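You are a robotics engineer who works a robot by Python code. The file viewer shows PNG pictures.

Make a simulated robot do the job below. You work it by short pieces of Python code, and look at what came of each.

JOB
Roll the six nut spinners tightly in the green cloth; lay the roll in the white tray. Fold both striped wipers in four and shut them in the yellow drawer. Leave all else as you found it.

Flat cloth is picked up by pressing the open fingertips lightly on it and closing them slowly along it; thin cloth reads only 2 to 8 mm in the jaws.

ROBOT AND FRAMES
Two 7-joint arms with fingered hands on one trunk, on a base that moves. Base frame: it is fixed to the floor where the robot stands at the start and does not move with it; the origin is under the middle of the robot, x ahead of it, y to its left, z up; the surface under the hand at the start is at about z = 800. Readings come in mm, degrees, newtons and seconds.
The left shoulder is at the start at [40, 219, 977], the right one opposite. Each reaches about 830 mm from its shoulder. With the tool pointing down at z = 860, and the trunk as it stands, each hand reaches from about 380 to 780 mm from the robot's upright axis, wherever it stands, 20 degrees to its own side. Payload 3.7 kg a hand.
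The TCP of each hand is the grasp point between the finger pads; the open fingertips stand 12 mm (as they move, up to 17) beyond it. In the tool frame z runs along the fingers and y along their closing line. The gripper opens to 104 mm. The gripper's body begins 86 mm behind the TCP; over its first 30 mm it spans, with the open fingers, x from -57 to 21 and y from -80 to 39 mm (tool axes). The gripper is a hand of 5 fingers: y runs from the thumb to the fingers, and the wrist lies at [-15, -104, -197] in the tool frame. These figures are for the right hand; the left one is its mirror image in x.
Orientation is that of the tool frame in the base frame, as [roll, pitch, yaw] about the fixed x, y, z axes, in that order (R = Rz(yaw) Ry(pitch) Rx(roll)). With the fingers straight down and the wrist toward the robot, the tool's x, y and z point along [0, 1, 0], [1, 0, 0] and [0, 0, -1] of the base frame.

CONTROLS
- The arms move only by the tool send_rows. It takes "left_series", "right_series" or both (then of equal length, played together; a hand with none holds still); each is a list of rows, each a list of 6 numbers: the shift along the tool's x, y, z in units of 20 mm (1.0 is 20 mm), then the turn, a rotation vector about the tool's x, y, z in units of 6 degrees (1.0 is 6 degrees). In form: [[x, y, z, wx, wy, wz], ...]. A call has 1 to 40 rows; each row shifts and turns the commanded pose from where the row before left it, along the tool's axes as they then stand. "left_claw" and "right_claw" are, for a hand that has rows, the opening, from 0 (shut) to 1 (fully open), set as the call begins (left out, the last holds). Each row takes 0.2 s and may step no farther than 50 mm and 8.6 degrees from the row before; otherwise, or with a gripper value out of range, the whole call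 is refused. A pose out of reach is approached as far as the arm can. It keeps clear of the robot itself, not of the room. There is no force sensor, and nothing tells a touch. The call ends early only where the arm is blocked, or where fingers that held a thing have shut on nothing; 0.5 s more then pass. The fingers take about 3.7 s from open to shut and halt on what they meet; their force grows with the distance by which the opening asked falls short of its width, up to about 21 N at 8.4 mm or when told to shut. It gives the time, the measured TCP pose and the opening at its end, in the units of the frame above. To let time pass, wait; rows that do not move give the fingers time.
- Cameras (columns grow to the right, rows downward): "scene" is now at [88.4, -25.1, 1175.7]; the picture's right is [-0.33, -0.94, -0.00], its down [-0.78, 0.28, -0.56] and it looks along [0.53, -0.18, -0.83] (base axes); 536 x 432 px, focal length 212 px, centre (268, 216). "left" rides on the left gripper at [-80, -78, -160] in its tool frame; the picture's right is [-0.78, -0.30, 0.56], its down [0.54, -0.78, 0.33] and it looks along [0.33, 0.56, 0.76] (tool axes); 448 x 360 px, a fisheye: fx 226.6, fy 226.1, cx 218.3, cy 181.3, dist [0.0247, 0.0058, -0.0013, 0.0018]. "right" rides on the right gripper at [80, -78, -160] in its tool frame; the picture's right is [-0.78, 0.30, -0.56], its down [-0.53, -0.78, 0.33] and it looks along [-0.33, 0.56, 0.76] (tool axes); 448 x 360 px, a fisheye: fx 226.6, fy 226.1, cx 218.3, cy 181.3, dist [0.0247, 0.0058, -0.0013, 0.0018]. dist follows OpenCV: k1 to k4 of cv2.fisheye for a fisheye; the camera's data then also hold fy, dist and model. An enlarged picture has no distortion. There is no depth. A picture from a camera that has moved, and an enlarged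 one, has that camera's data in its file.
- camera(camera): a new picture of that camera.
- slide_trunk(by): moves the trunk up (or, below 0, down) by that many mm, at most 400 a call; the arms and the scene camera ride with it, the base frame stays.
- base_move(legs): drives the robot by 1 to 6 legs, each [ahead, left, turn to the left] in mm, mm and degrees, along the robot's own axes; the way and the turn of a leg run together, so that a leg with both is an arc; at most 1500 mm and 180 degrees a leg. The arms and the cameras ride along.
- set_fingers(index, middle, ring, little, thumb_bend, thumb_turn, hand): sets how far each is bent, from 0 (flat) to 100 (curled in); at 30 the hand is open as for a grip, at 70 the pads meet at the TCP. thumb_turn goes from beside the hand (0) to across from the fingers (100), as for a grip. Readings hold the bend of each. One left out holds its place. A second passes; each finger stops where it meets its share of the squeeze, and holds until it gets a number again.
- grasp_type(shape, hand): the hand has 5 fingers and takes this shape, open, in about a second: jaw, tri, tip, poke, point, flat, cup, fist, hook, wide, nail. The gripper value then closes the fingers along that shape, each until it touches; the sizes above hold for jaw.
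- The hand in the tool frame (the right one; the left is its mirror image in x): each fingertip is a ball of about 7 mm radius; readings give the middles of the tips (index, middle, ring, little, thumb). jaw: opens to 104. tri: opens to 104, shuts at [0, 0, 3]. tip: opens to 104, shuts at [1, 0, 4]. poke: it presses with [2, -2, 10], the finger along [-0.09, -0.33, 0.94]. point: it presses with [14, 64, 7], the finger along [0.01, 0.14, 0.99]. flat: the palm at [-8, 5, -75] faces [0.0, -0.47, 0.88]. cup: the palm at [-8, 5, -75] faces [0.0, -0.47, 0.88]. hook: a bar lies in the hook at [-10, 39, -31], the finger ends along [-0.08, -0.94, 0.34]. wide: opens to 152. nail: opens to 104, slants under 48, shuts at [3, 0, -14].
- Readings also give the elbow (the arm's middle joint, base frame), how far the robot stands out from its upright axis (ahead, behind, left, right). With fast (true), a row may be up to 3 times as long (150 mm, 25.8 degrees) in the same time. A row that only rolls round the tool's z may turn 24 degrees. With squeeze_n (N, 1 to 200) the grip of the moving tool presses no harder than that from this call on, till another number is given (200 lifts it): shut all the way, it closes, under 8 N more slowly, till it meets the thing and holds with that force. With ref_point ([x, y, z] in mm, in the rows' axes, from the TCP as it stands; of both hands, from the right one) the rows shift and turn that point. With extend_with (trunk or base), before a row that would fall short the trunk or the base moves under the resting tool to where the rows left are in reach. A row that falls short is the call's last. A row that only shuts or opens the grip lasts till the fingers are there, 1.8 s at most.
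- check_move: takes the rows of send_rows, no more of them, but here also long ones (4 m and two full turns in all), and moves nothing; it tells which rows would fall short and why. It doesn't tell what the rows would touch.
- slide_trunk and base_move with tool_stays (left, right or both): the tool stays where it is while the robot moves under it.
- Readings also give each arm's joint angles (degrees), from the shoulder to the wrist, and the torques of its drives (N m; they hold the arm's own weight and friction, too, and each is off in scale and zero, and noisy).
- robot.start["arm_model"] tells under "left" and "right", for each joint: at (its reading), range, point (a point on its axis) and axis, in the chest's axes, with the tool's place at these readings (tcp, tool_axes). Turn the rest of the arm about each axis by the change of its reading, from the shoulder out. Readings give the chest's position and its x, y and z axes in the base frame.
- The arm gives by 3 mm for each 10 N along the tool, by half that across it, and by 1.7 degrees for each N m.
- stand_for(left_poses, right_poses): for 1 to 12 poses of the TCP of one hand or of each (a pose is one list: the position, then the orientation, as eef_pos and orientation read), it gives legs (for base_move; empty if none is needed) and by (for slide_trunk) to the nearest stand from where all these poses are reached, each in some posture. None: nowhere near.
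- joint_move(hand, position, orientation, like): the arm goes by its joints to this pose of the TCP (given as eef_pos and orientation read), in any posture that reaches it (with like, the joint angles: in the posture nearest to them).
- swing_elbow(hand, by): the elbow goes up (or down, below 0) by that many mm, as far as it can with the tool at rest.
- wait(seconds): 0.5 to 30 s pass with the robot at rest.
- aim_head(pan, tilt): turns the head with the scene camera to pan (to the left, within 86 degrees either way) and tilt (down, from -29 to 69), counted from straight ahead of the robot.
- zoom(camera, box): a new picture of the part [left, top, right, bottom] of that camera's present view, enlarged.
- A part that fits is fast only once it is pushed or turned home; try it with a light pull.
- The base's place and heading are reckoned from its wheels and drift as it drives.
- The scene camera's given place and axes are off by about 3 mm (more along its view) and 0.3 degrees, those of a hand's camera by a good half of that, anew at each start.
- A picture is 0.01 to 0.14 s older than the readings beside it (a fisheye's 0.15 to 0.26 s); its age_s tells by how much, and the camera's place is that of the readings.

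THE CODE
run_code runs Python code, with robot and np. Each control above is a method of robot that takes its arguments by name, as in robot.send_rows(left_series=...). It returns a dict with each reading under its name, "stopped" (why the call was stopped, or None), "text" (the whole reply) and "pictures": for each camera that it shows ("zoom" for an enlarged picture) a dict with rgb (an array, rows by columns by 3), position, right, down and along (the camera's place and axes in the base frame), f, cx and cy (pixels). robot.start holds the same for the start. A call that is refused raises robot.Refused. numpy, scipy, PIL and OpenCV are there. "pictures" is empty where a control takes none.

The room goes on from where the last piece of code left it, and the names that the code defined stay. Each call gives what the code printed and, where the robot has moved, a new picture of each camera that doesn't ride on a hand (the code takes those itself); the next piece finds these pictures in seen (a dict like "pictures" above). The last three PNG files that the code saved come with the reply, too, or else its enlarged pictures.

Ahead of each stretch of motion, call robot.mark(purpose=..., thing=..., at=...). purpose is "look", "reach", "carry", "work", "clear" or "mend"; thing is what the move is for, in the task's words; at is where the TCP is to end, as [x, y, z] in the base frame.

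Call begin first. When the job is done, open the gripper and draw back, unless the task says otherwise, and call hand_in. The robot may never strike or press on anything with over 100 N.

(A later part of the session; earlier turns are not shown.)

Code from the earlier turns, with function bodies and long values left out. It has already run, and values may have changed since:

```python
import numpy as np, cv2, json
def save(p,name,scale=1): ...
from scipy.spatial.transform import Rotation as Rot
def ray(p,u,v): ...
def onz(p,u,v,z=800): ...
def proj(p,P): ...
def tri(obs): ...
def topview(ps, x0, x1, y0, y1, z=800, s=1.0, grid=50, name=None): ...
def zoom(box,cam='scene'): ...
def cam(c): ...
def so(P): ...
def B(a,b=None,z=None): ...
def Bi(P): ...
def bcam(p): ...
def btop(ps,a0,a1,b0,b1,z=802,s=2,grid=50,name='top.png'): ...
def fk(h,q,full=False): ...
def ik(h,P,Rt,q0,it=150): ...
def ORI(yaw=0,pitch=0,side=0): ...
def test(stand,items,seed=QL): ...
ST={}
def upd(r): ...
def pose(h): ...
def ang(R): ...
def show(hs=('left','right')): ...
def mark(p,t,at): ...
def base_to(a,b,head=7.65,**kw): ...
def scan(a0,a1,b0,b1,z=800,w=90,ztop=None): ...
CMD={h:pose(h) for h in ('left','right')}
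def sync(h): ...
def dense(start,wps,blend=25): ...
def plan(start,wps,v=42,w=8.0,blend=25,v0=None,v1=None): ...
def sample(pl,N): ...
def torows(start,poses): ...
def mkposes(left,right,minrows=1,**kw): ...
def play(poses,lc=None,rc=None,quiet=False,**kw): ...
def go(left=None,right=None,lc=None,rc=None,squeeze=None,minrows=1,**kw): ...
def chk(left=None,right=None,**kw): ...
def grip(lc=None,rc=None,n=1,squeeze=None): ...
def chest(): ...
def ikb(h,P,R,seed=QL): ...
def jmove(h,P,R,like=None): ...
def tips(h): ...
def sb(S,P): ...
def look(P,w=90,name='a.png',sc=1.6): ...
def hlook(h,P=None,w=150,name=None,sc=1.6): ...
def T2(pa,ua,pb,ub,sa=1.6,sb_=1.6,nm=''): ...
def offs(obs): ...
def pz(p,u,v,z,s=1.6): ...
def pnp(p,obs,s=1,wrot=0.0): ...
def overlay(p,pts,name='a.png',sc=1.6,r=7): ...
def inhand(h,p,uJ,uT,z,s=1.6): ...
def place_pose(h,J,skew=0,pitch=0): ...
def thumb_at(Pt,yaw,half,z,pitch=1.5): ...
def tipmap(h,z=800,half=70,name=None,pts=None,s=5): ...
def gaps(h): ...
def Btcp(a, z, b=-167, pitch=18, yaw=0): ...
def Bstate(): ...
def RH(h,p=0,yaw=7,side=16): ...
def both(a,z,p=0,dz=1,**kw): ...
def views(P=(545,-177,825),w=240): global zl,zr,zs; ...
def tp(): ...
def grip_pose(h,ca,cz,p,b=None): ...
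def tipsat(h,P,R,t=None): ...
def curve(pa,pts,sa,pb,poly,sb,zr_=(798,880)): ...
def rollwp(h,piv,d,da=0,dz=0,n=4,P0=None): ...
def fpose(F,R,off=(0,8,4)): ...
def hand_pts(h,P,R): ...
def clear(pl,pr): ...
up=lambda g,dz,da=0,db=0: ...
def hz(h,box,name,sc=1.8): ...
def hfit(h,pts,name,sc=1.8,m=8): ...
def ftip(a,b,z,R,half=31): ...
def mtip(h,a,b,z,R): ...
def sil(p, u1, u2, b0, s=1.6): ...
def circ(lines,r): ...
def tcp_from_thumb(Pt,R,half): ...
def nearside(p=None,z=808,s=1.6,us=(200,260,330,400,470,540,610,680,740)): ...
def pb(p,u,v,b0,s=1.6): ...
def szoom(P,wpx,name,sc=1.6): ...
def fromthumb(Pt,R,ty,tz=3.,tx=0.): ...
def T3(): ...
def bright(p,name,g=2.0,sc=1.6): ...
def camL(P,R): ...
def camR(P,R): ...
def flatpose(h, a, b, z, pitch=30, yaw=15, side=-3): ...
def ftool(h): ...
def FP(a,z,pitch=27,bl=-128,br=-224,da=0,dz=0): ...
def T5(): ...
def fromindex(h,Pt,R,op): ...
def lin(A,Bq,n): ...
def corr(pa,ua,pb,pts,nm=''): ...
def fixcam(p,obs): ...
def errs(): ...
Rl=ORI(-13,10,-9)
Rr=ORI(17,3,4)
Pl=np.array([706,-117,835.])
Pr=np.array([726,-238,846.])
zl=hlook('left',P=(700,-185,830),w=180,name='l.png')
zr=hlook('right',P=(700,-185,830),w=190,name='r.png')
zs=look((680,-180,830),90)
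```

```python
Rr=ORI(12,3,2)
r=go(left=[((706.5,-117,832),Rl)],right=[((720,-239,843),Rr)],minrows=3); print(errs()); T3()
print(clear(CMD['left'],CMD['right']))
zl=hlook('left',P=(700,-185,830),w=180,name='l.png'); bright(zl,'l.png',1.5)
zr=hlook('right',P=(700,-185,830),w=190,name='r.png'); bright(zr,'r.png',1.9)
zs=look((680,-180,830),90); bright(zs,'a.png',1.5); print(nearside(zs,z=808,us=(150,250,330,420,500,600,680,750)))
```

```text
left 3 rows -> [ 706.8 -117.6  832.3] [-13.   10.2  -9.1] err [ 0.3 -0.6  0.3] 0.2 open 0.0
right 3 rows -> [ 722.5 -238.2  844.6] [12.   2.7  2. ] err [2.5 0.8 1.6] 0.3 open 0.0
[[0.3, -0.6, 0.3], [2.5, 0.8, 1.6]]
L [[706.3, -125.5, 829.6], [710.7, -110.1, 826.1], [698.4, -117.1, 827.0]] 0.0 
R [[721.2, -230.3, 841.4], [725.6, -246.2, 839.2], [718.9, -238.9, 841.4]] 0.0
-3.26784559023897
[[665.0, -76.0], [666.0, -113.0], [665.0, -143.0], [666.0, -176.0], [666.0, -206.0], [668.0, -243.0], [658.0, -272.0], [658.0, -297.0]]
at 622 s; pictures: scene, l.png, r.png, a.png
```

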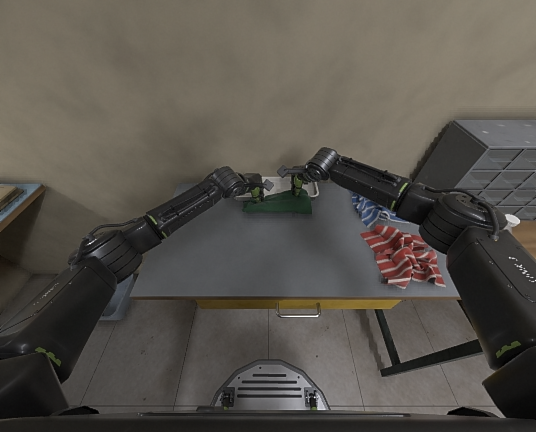

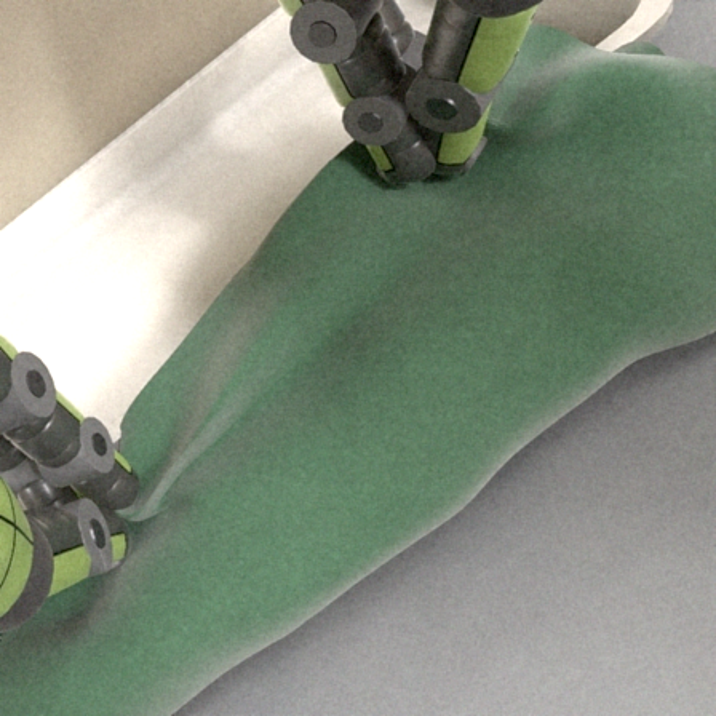

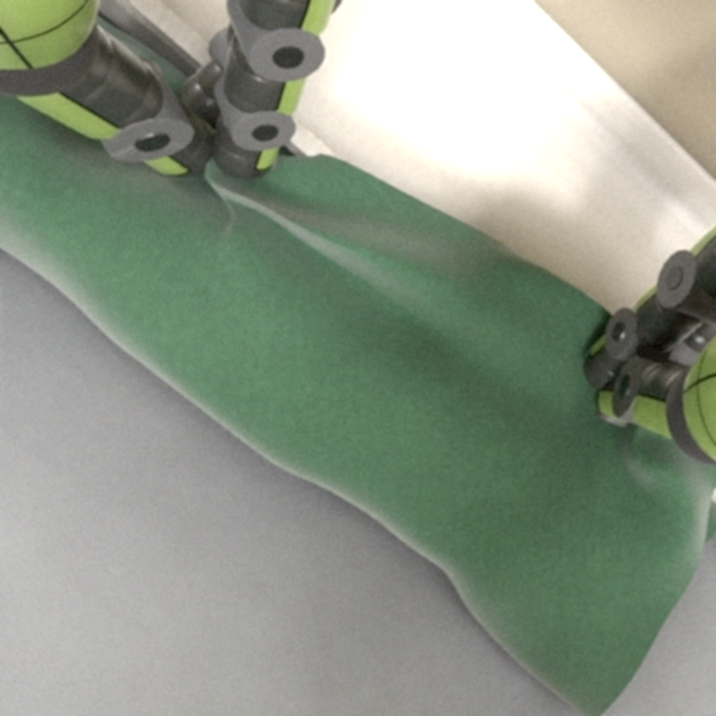

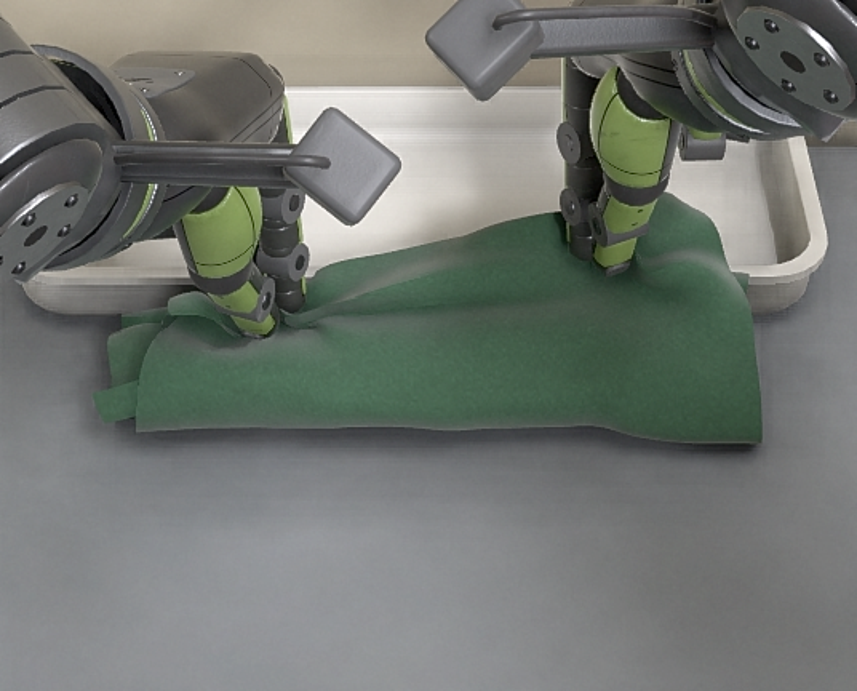

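```python
Rr=ORI(17,4,3)
r=go(right=[((720,-239,841.3),Rr)],minrows=2); print(errs())
r=upd(robot.set_fingers(thumb_bend=51,hand='right')); print(errs(),ST['right_bend'],ST['right_fingertips']); T3()
zl=hlook('left',P=(705,-225,835),w=130,name='l.png'); bright(zl,'l.png',1.5)
zr=hlook('right',P=(700,-185,830),w=190,name='r.png'); bright(zr,'r.png',1.9)
zs=look((680,-180,830),90); bright(zs,'a.png',1.5); print(nearside(zs,z=808,us=(150,250,330,420,500,600,680,750)))
```

```text
right 2 rows -> [ 722.9 -237.7  842.6] [16.7  4.1  2.8] err [2.9 1.3 1.3] 0.3 open 0.0
[[0.4, -0.8, 0.3], [2.9, 1.3, 1.3]]
[[0.2, -1.3, 0.5], [2.6, 1.7, 1.3]] [76.0, 76.0, 100.0, 100.0, 58.0, 100.0] [[3.5, -14.3, -2.9], [-9.9, -12.5, -2.2], [-26.1, -3.8, -66.1], [-36.5, -5.3, -70.6], [-3.5, -32.7, 3.0]]
L [[706.1, -126.2, 829.8], [710.6, -110.9, 826.3], [698.3, -117.8, 827.2]] 0.0 
R [[707.8, -238.3, 844.6], [713.5, -250.5, 843.4], [692.6, -249.9, 837.1]] 7.0
[[666.0, -76.0], [667.0, -113.0], [665.0, -143.0], [665.0, -176.0], [666.0, -206.0], [666.0, -243.0], [654.0, -271.0], [650.0, -296.0]]
at 624 s; pictures: scene, l.png, r.png, a.png
```

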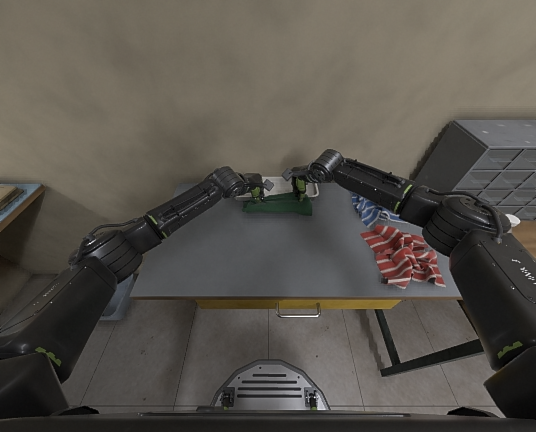

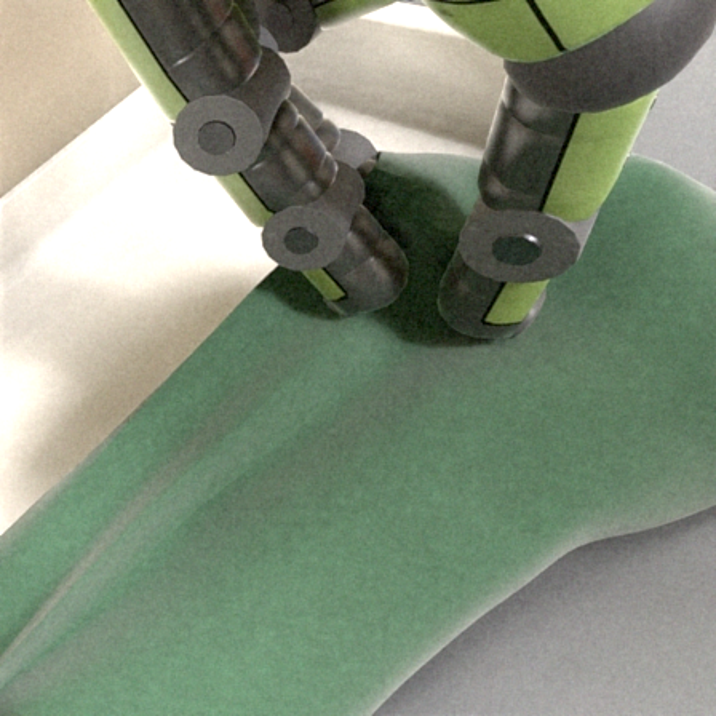

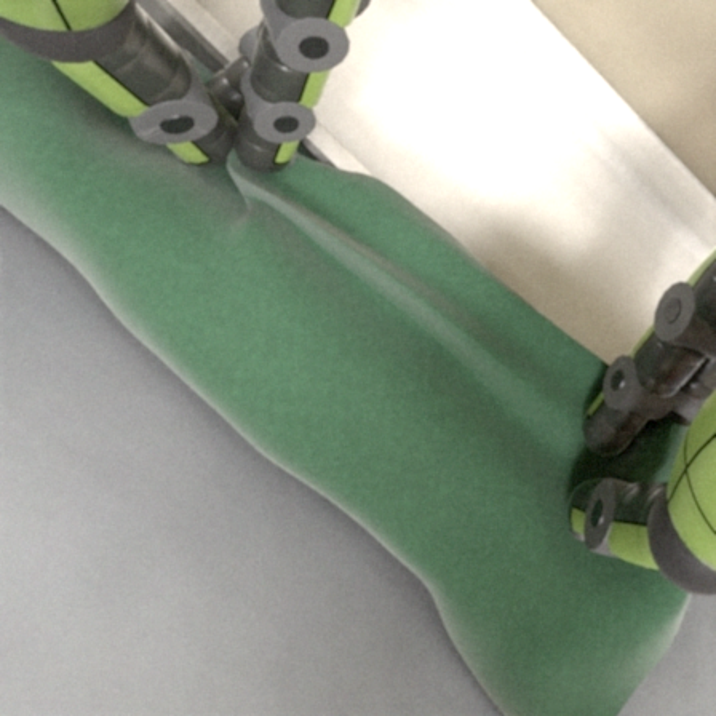

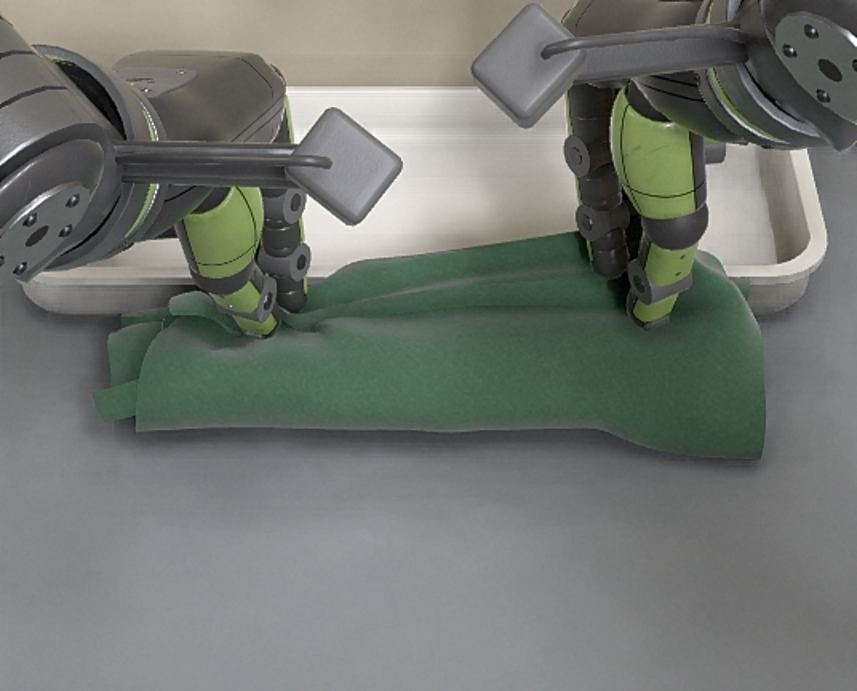

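```python
show()
print(errs())
print(T3())
import inspect
```

```text
left [ 706.7 -118.3  832.5] [-13.2  10.2  -9.2] open 0.0 tri q [ 60.  19. -66.  71.  37. -49.  43.] elb [ 365.  156. 1001.]
right [ 722.6 -237.3  842.6] [16.7  4.1  2.8] open 7.0 fingers q [ 74.  23. -84.  65.  57. -46.  34.] elb [ 383. -473. 1068.]
t 623.7 base [  57.4 -149.5] 7.5 chest z 1145.9
[[0.2, -1.3, 0.5], [2.6, 1.7, 1.3]]
L [[706.1, -126.2, 829.8], [710.6, -110.9, 826.3], [698.3, -117.8, 827.2]] 0.0 
R [[707.8, -238.3, 844.6], [713.5, -250.5, 843.4], [692.6, -249.9, 837.1]] 7.0
None
at 624 s; pictures: none, as the robot has not moved
```

```python
views((695,-177,825),220)
print(nearside(zs))
```

```text
[[665.0, -75.0], [666.0, -100.0], [667.0, -128.0], [665.0, -157.0], [664.0, -186.0], [666.0, -215.0], [666.0, -244.0], [653.0, -271.0], [651.0, -295.0]]
at 624 s; pictures: l.png, r.png, a.png
```

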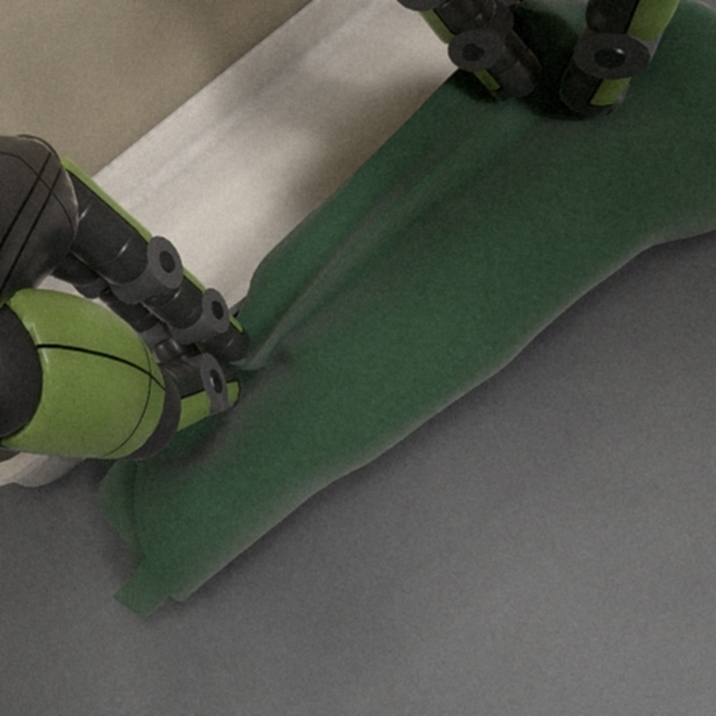

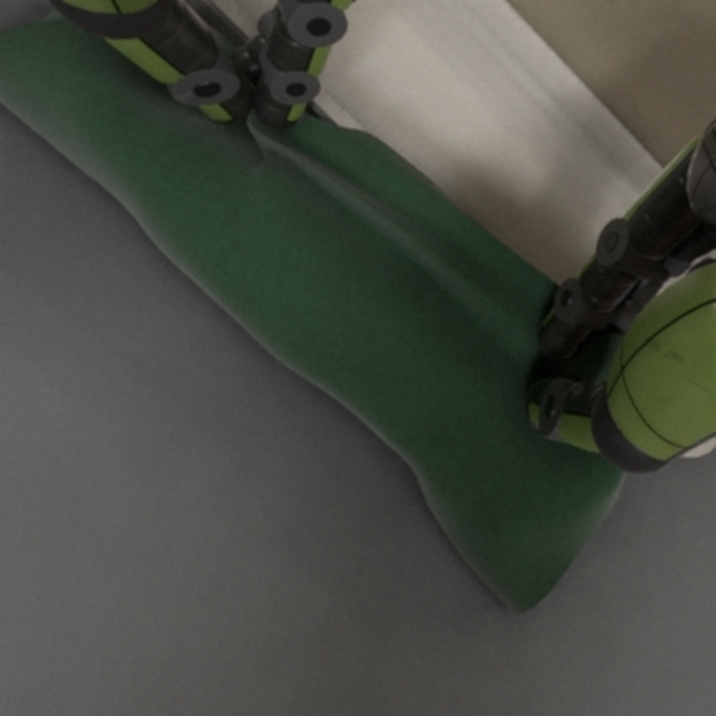

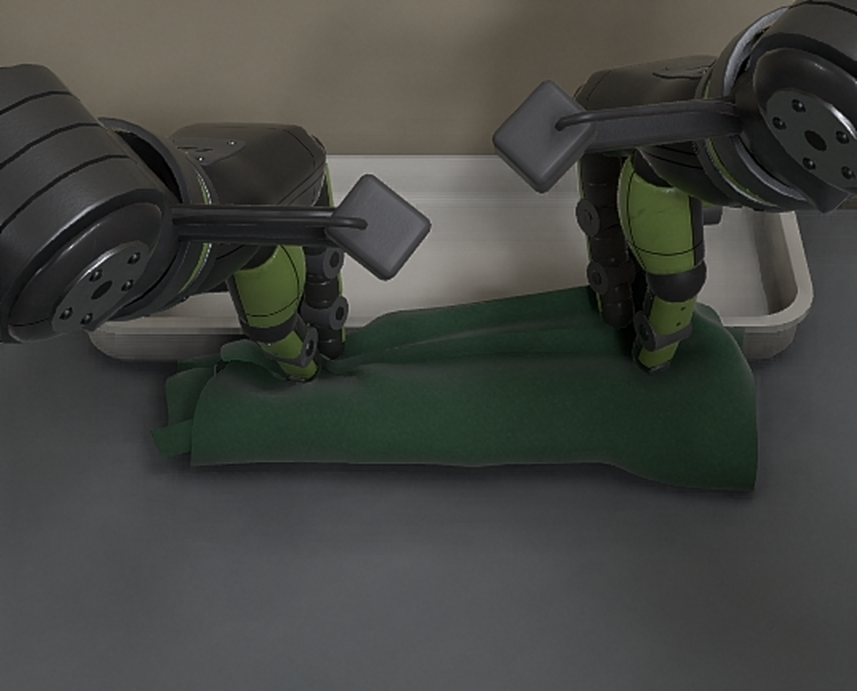

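```python
L=CMD['left']
for P,o in [((708,-240,847),(17,8,5)),((688,-240,846),(16,10,8)),((690,-240,835),(16,10,8)),((702,-241,829.5),(16,10,8)),((702,-241,829.5),(17,10,4))]:
    print(P,o,round(clear(L,(np.array(P,float),ORI(*o))),1), tipsat('right',np.array(P,float),ORI(*o))[[0,1,4]].round(1).tolist())
print(clear(L,CMD['right']))
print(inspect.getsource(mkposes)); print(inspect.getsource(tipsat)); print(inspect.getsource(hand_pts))
```

```text
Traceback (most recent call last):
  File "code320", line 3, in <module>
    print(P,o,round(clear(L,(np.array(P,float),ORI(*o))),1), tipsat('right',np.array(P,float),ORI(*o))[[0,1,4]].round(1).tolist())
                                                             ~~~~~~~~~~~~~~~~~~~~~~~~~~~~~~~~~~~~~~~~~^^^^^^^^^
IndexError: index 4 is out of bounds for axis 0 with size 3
at 624 s; pictures: none, as the robot has not moved
```

```python
for P,o in [((708,-240,847),(17,8,5)),((688,-240,846),(16,10,8)),((690,-240,835),(16,10,8)),((702,-241,829.5),(16,10,8)),((702,-241,829.5),(17,10,4))]:
    print(P,o,round(clear(L,(np.array(P,float),ORI(*o))),1))
print(clear(L,CMD['right']))
```

```text
(708, -240, 847) (17, 8, 5) 8.6
(688, -240, 846) (16, 10, 8) 19.0
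(690, -240, 835) (16, 10, 8) 17.4
(702, -241, 829.5) (16, 10, 8) 16.3
(702, -241, 829.5) (17, 10, 4) 7.8
3.51327254204773
at 624 s; pictures: none, as the robot has not moved
```

```python
mark('work','green cloth roll',(702,-241,830))
Rr=ORI(16,10,8)
A=CMD['right']
ps=lin(A,(np.array([719.,-239,849]),ORI(17,7,5)),2)+lin((np.array([719.,-239,849]),ORI(17,7,5)),(np.array([687.,-241,848]),Rr),7)
play({'right':ps},rc=0,squeeze_n=20)
T3(); print(gaps('right'))
go(right=[(np.array([688.,-241,838]),Rr),(np.array([699.,-241,833]),Rr)],minrows=5)
T3(); print(errs())
views((695,-177,825),220); print(nearside(zs))
```

```text
right 9 rows -> [ 689.5 -239.6  849.6] [15.8  9.8  7.8] err [2.5 1.4 1.6] 0.3 open 0.0
L [[706.1, -125.9, 829.7], [710.5, -110.5, 826.2], [698.3, -117.5, 827.1]] 0.0 
R [[686.2, -231.8, 847.6], [694.2, -246.3, 844.2], [683.0, -241.0, 843.8]] 0.0
(array([10.5, 12.4]), [[8.1, -1.4, 2.9], [-8.4, 1.7, 4.7], [-0.2, -7.6, 4.6]])
right 5 rows -> [ 701.5 -239.6  839.3] [15.9  9.9  7.9] err [2.5 1.4 6.3] 0.2 open 0.0
L [[705.7, -125.9, 829.5], [710.1, -110.6, 826.0], [697.9, -117.6, 826.9]] 0.0 
R [[695.8, -230.6, 838.3], [705.9, -244.7, 834.1], [695.0, -241.0, 833.5]] 0.0
[[-0.2, -1.1, 0.2], [2.5, 1.4, 6.3]]
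[[668.0, -75.0], [668.0, -99.0], [669.0, -128.0], [668.0, -157.0], [665.0, -186.0], [665.0, -215.0], [663.0, -244.0], [656.0, -272.0], [659.0, -297.0]]
at 628 s; pictures: scene, l.png, r.png, a.png
```

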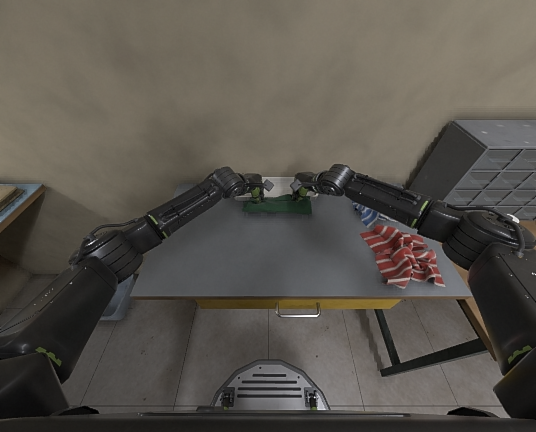

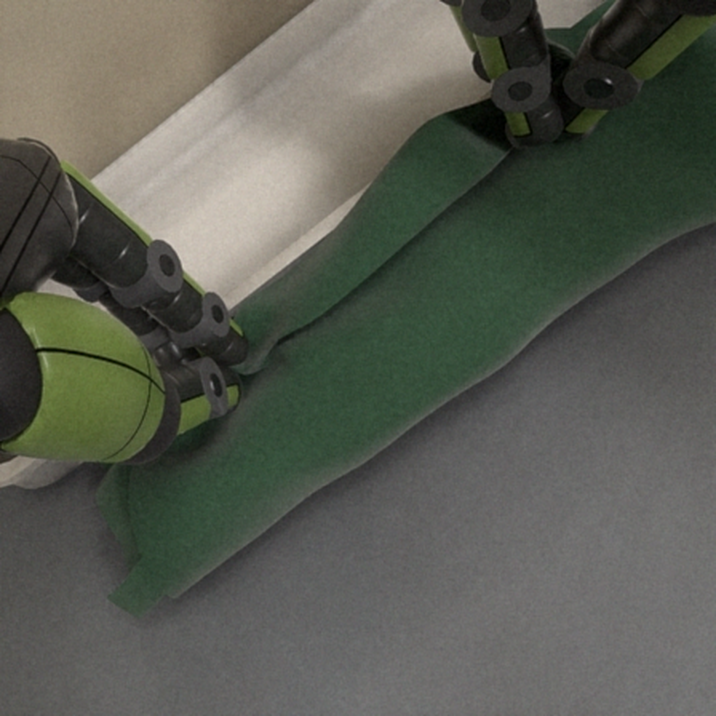

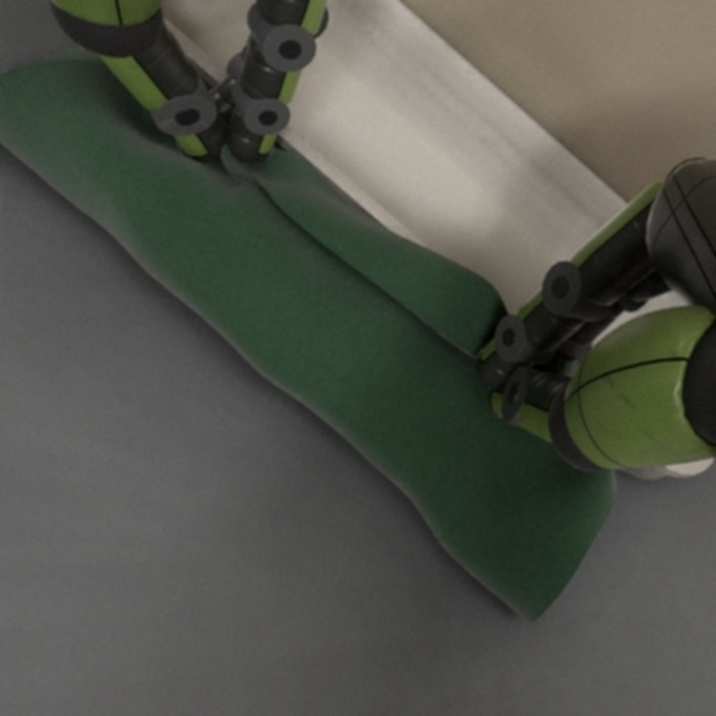

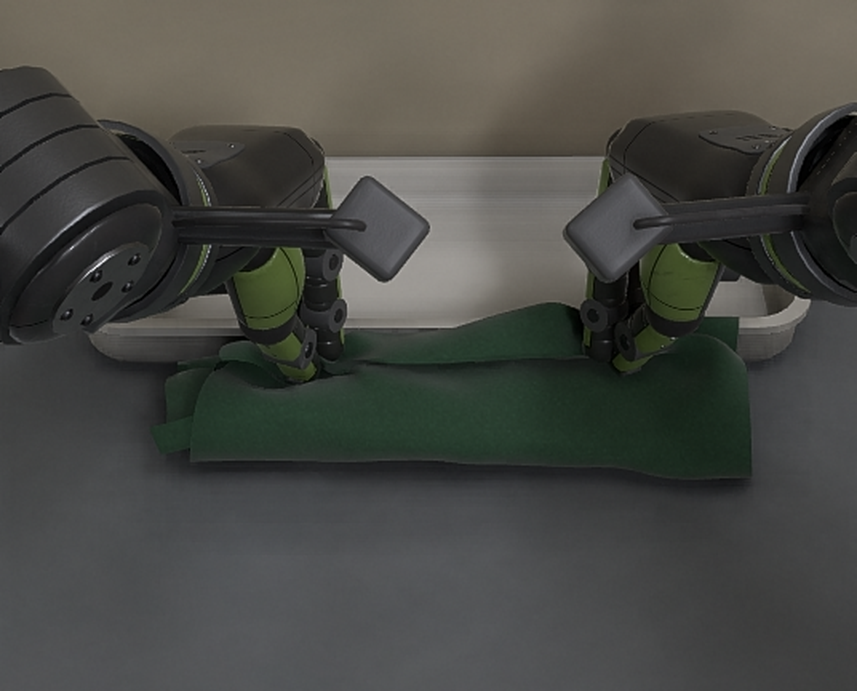

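```python
mark('work','green cloth roll',(670,-178,833))
FREE={'left':np.array([0.2,-0.5,-1.8]),'right':np.array([2.6,1.3,1.4])}
def load(h): return (pose(h)[0]-CMD[h][0]-FREE[h])
def rollstep(da,n=3,want=2.4,dp=0,dzmax=3,dz0=0):
    ps={}
    for h in ('left','right'):
        P,R=CMD[h]; dz=float(np.clip(load(h)[2]-want,-dzmax,dzmax))+dz0
        R2=Rot.from_euler('y',-dp,degrees=True).as_matrix()@R
        ps[h]=lin((P,R),(P+np.array([da,0,dz]),R2),n)
    play(ps,quiet=True)
    print('load',load('left').round(1),load('right').round(1),'tipsL',tips('left')[[0,1,4]].mean(0).round(1),'tipsR',tips('right')[[0,1,4]].mean(0).round(1))
rollstep(-14); rollstep(-14)
views((680,-177,825),220); print(nearside(zs))
```

```text
load [ 1.  -0.3  2.3] [ 0.6 -0.3  0.6] tipsL [ 692.4 -117.6  827.6] tipsR [ 686.6 -241.1  833.6]
load [ 1.4 -0.5  3.1] [ 0.1 -0.6  0.8] tipsL [ 678.9 -117.8  828.3] tipsR [ 671.7 -239.2  831.7]
[[641.0, -77.0], [642.0, -101.0], [647.0, -129.0], [642.0, -157.0], [641.0, -185.0], [648.0, -214.0], [645.0, -242.0], [637.0, -269.0], [636.0, -293.0]]
at 630 s; pictures: scene, l.png, r.png, a.png
```

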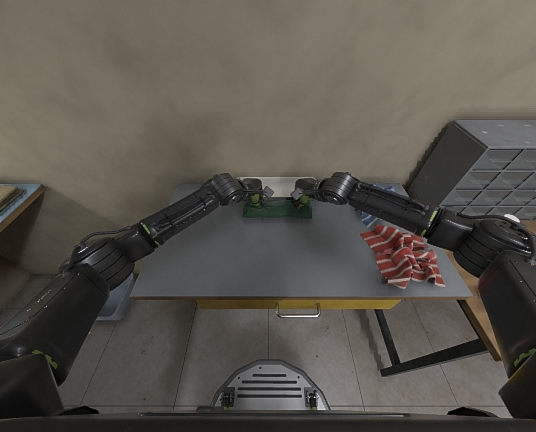

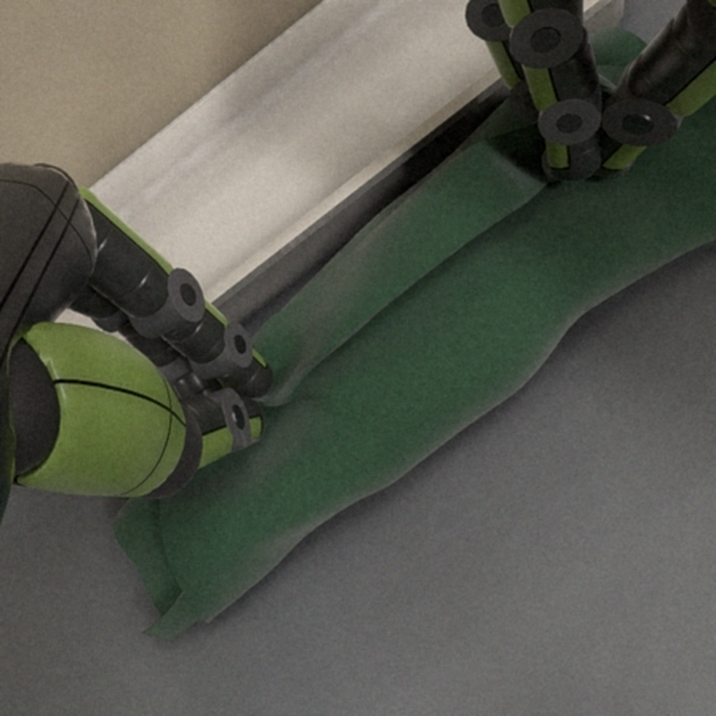

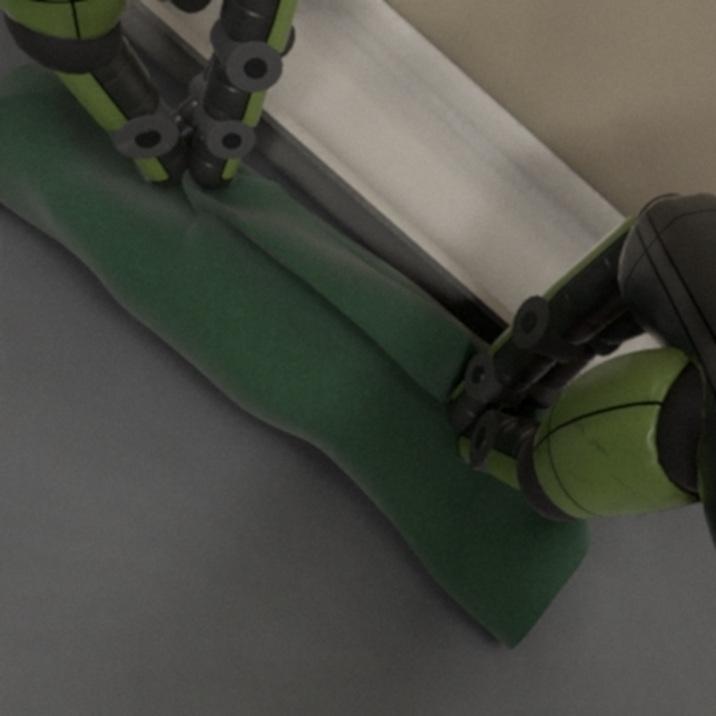

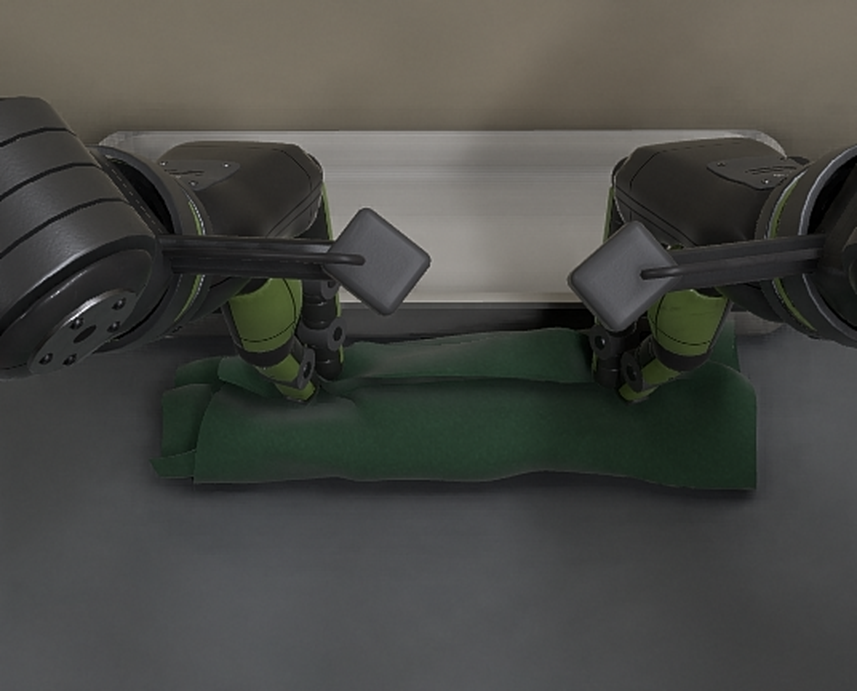

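```python
z1=look((675,-85,815),36,'a.png'); z2=look((675,-275,815),36,'b.png'); z3=hlook('left',P=(670,-75,812),w=75,name='l.png')
bright(z1,'a.png',1.8); bright(z2,'b.png',1.8); bright(z3,'l.png',1.8)
```

```text
at 630 s; pictures: a.png, b.png, l.png
```

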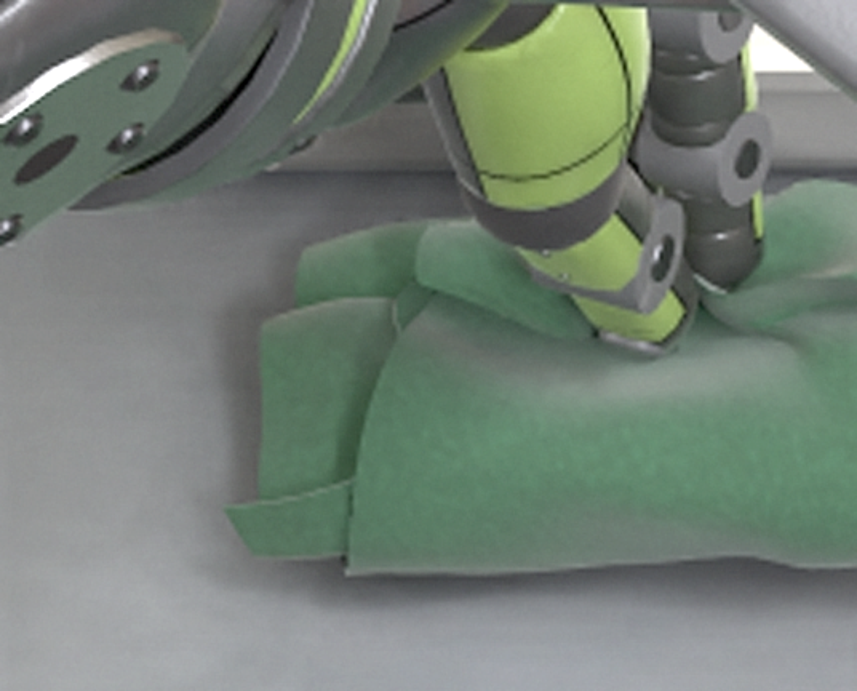

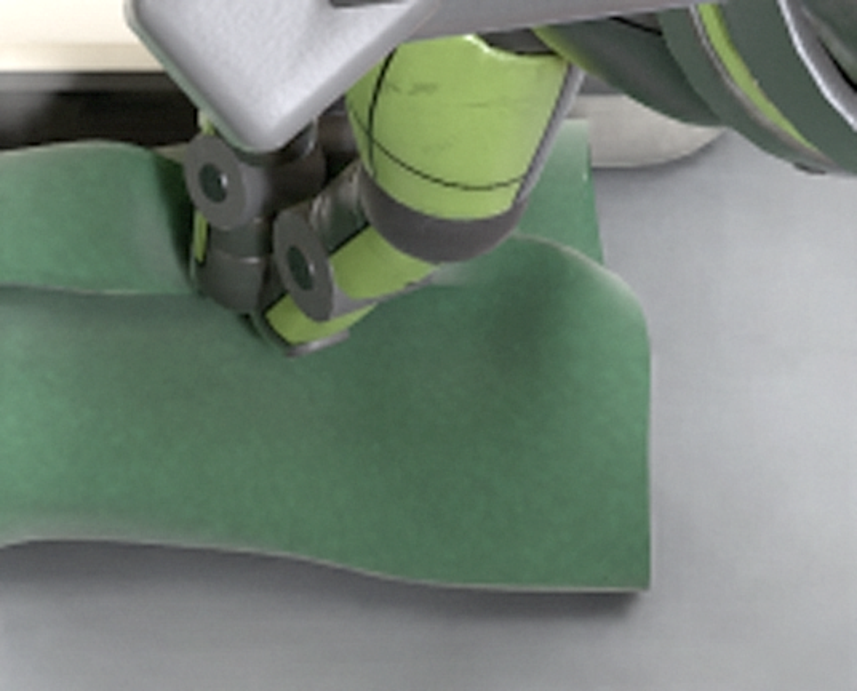

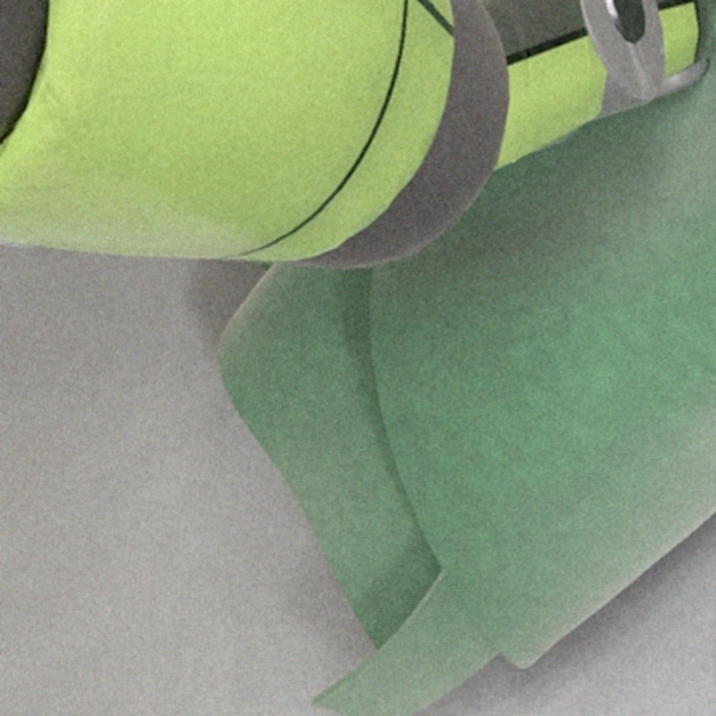

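```python
mark('work','green cloth roll',(645,-178,833))
rollstep(-14,want=2.6,dp=3); rollstep(-14,want=2.6,dp=3)
views((655,-177,825),220); print(nearside(zs))
```

```text
load [ 1.1 -0.7  3.4] [ 0.2 -0.3  0.2] tipsL [ 664.8 -118.   829. ] tipsR [ 658.2 -240.2  829. ]
load [ 0.5 -0.4  1.6] [ 0.2 -0.2  0.7] tipsL [ 650.4 -117.8  828. ] tipsR [ 643.4 -239.5  827.3]
[[615.0, -78.0], [615.0, -102.0], [616.0, -129.0], [621.0, -157.0], [623.0, -185.0], [630.0, -213.0], [632.0, -241.0], [627.0, -268.0], [630.0, -292.0]]
at 633 s; pictures: scene, l.png, r.png, a.png
```

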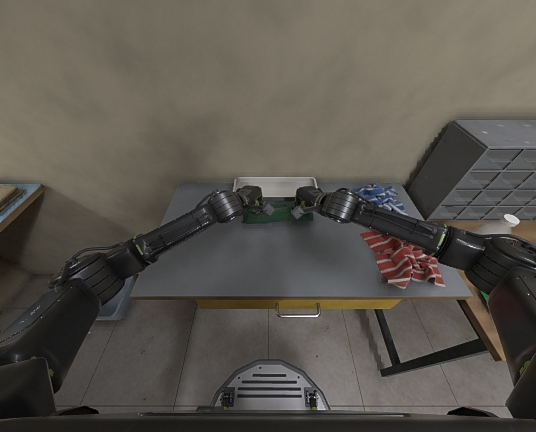

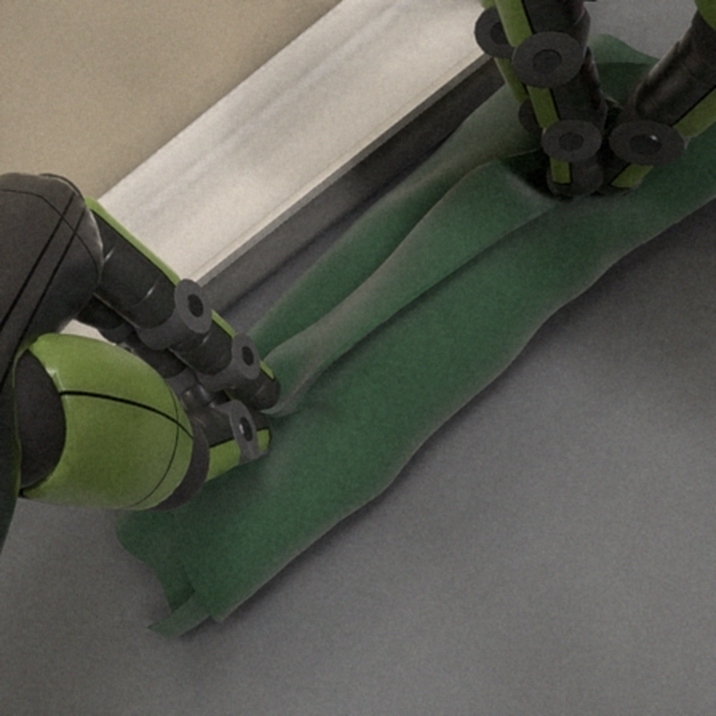

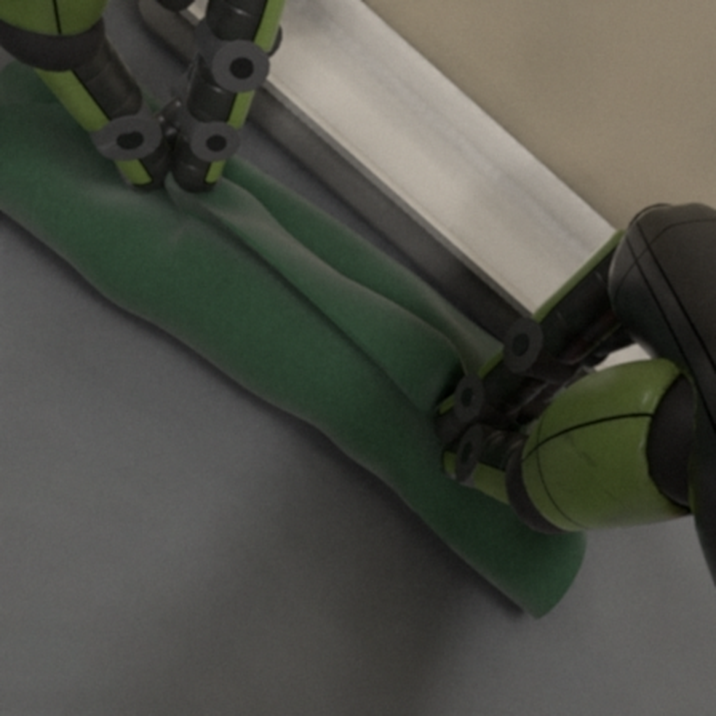

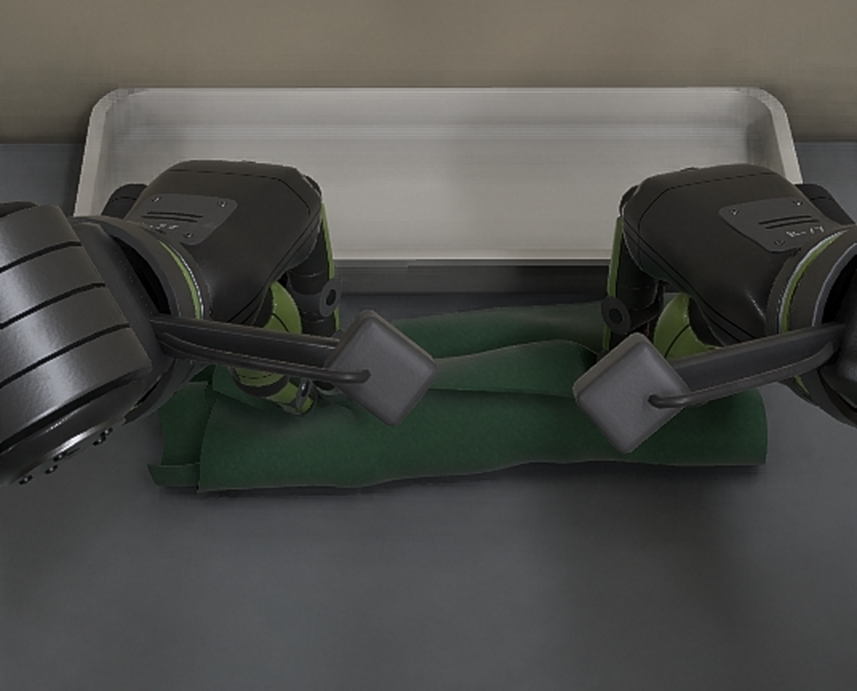

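```python
for u,v in [(400,320),(450,313),(500,309),(550,305),(595,302)]: print('S far',pz(zs,u,v,812).round(0),pz(zs,u,v,822).round(0))
for u,v in [(255,345),(300,280),(350,228),(420,165),(500,88)]: print('L far',pz(zl,u,v,812).round(0),pz(zl,u,v,822).round(0))
for u,v in [(235,160),(300,200),(400,270),(490,340)]: print('R far',pz(zr,u,v,812).round(0),pz(zr,u,v,822).round(0))
for u,v in [(215,622),(330,530),(420,450),(530,340),(640,245)]: print('L near',pz(zl,u,v,804).round(0),pz(zl,u,v,812).round(0))
for u,v in [(10,220),(110,300),(240,385),(380,480),(540,617)]: print('R near',pz(zr,u,v,804).round(0),pz(zr,u,v,812).round(0))
btop([zl],590,750,-320,-40,z=815,s=3,grid=20,name='t1.png'); btop([zr],590,750,-320,-40,z=815,s=3,grid=20,name='t2.png'); btop([zs],590,750,-320,-40,z=815,s=3,grid=20,name='t3.png')
```

```text
S far [ 702. -158.  812.] [ 692. -157.  822.]
S far [ 706. -179.  812.] [ 696. -178.  822.]
S far [ 709. -200.  812.] [ 699. -199.  822.]
S far [ 711. -222.  812.] [ 701. -220.  822.]
S far [ 713. -241.  812.] [ 703. -239.  822.]
L far [ 687. -133.  812.] [ 676. -134.  822.]
L far [ 700. -163.  812.] [ 689. -162.  822.]
L far [ 706. -191.  812.] [ 694. -188.  822.]
L far [ 710. -229.  812.] [ 698. -224.  822.]
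L far [ 717. -274.  812.] [ 704. -266.  822.]
R far [ 688. -108.  812.] [ 677. -115.  822.]
R far [ 695. -134.  812.] [ 684. -139.  822.]
R far [ 703. -180.  812.] [ 691. -182.  822.]
R far [ 707. -226.  812.] [ 694. -225.  822.]
L near [613. -76. 804.] [609. -79. 812.]
L near [ 614. -120.  804.] [ 610. -121.  812.]
L near [ 617. -155.  804.] [ 613. -155.  812.]
L near [ 624. -202.  804.] [ 619. -199.  812.]
L near [ 627. -245.  804.] [ 622. -240.  812.]
R near [614. -95. 804.] [ 610. -101.  812.]
R near [ 616. -131.  804.] [ 611. -135.  812.]
R near [ 622. -174.  804.] [ 617. -176.  812.]
R near [ 629. -226.  804.] [ 623. -225.  812.]
R near [ 629. -293.  804.] [ 623. -289.  812.]
at 633 s; pictures: t1.png, t2.png, t3.png
```

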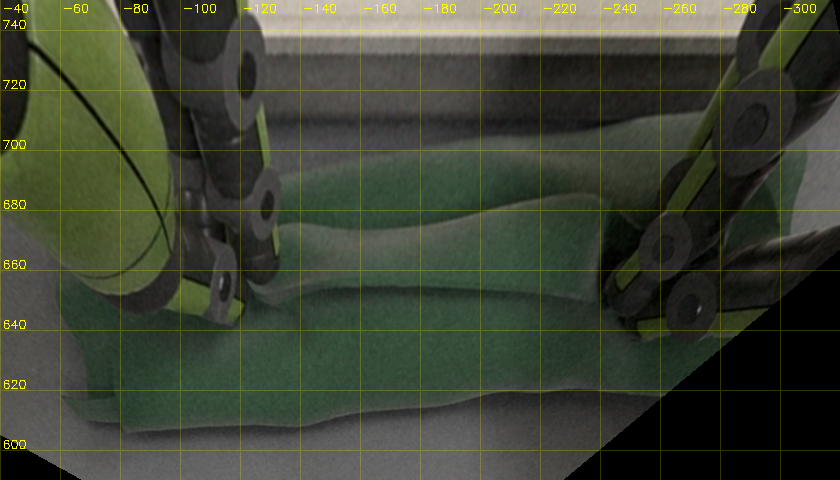

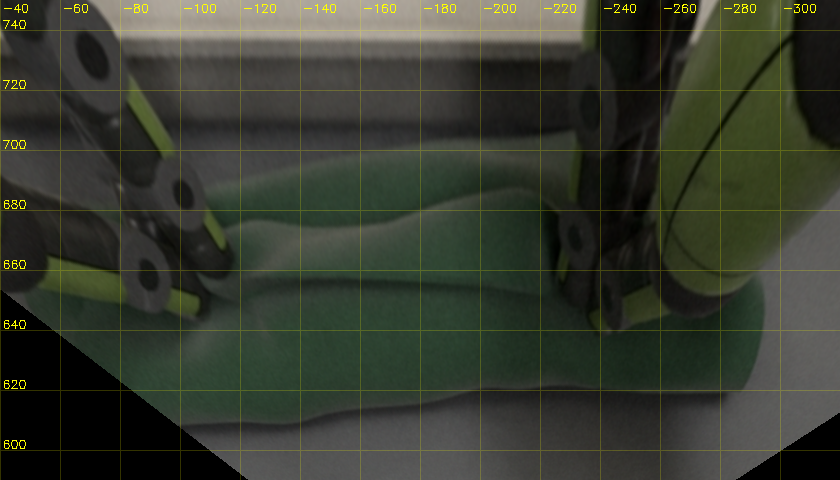

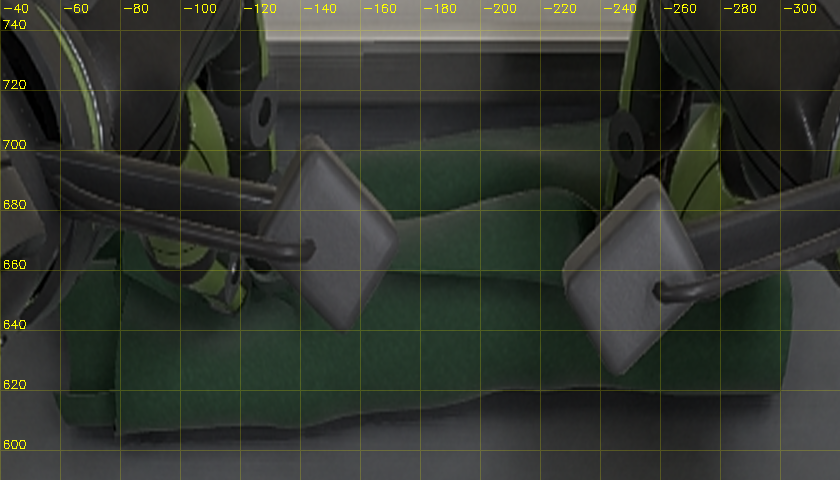

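```python
mark('reach','green cloth flap',(650,-245,868))
go(right=[(CMD['right'][0]+np.array([0,0,12]),CMD['right'][1]),(np.array([655.,-250,872]),ORI(14,8,8))],rc=30,minrows=5)
views((655,-177,825),220)
zr2=hlook('right',P=(660,-235,825),w=130,name='r.png'); bright(zr2,'r.png',1.7)
zl2=hlook('left',P=(660,-200,825),w=130,name='l.png'); bright(zl2,'l.png',1.7)
bright(zs,'a.png',1.6)
```

```text
right 5 rows -> [ 657.6 -248.6  873.1] [14.2  7.8  7.7] err [2.6 1.4 1.1] 0.4 open 29.2
at 634 s; pictures: scene, r.png, l.png, a.png
```

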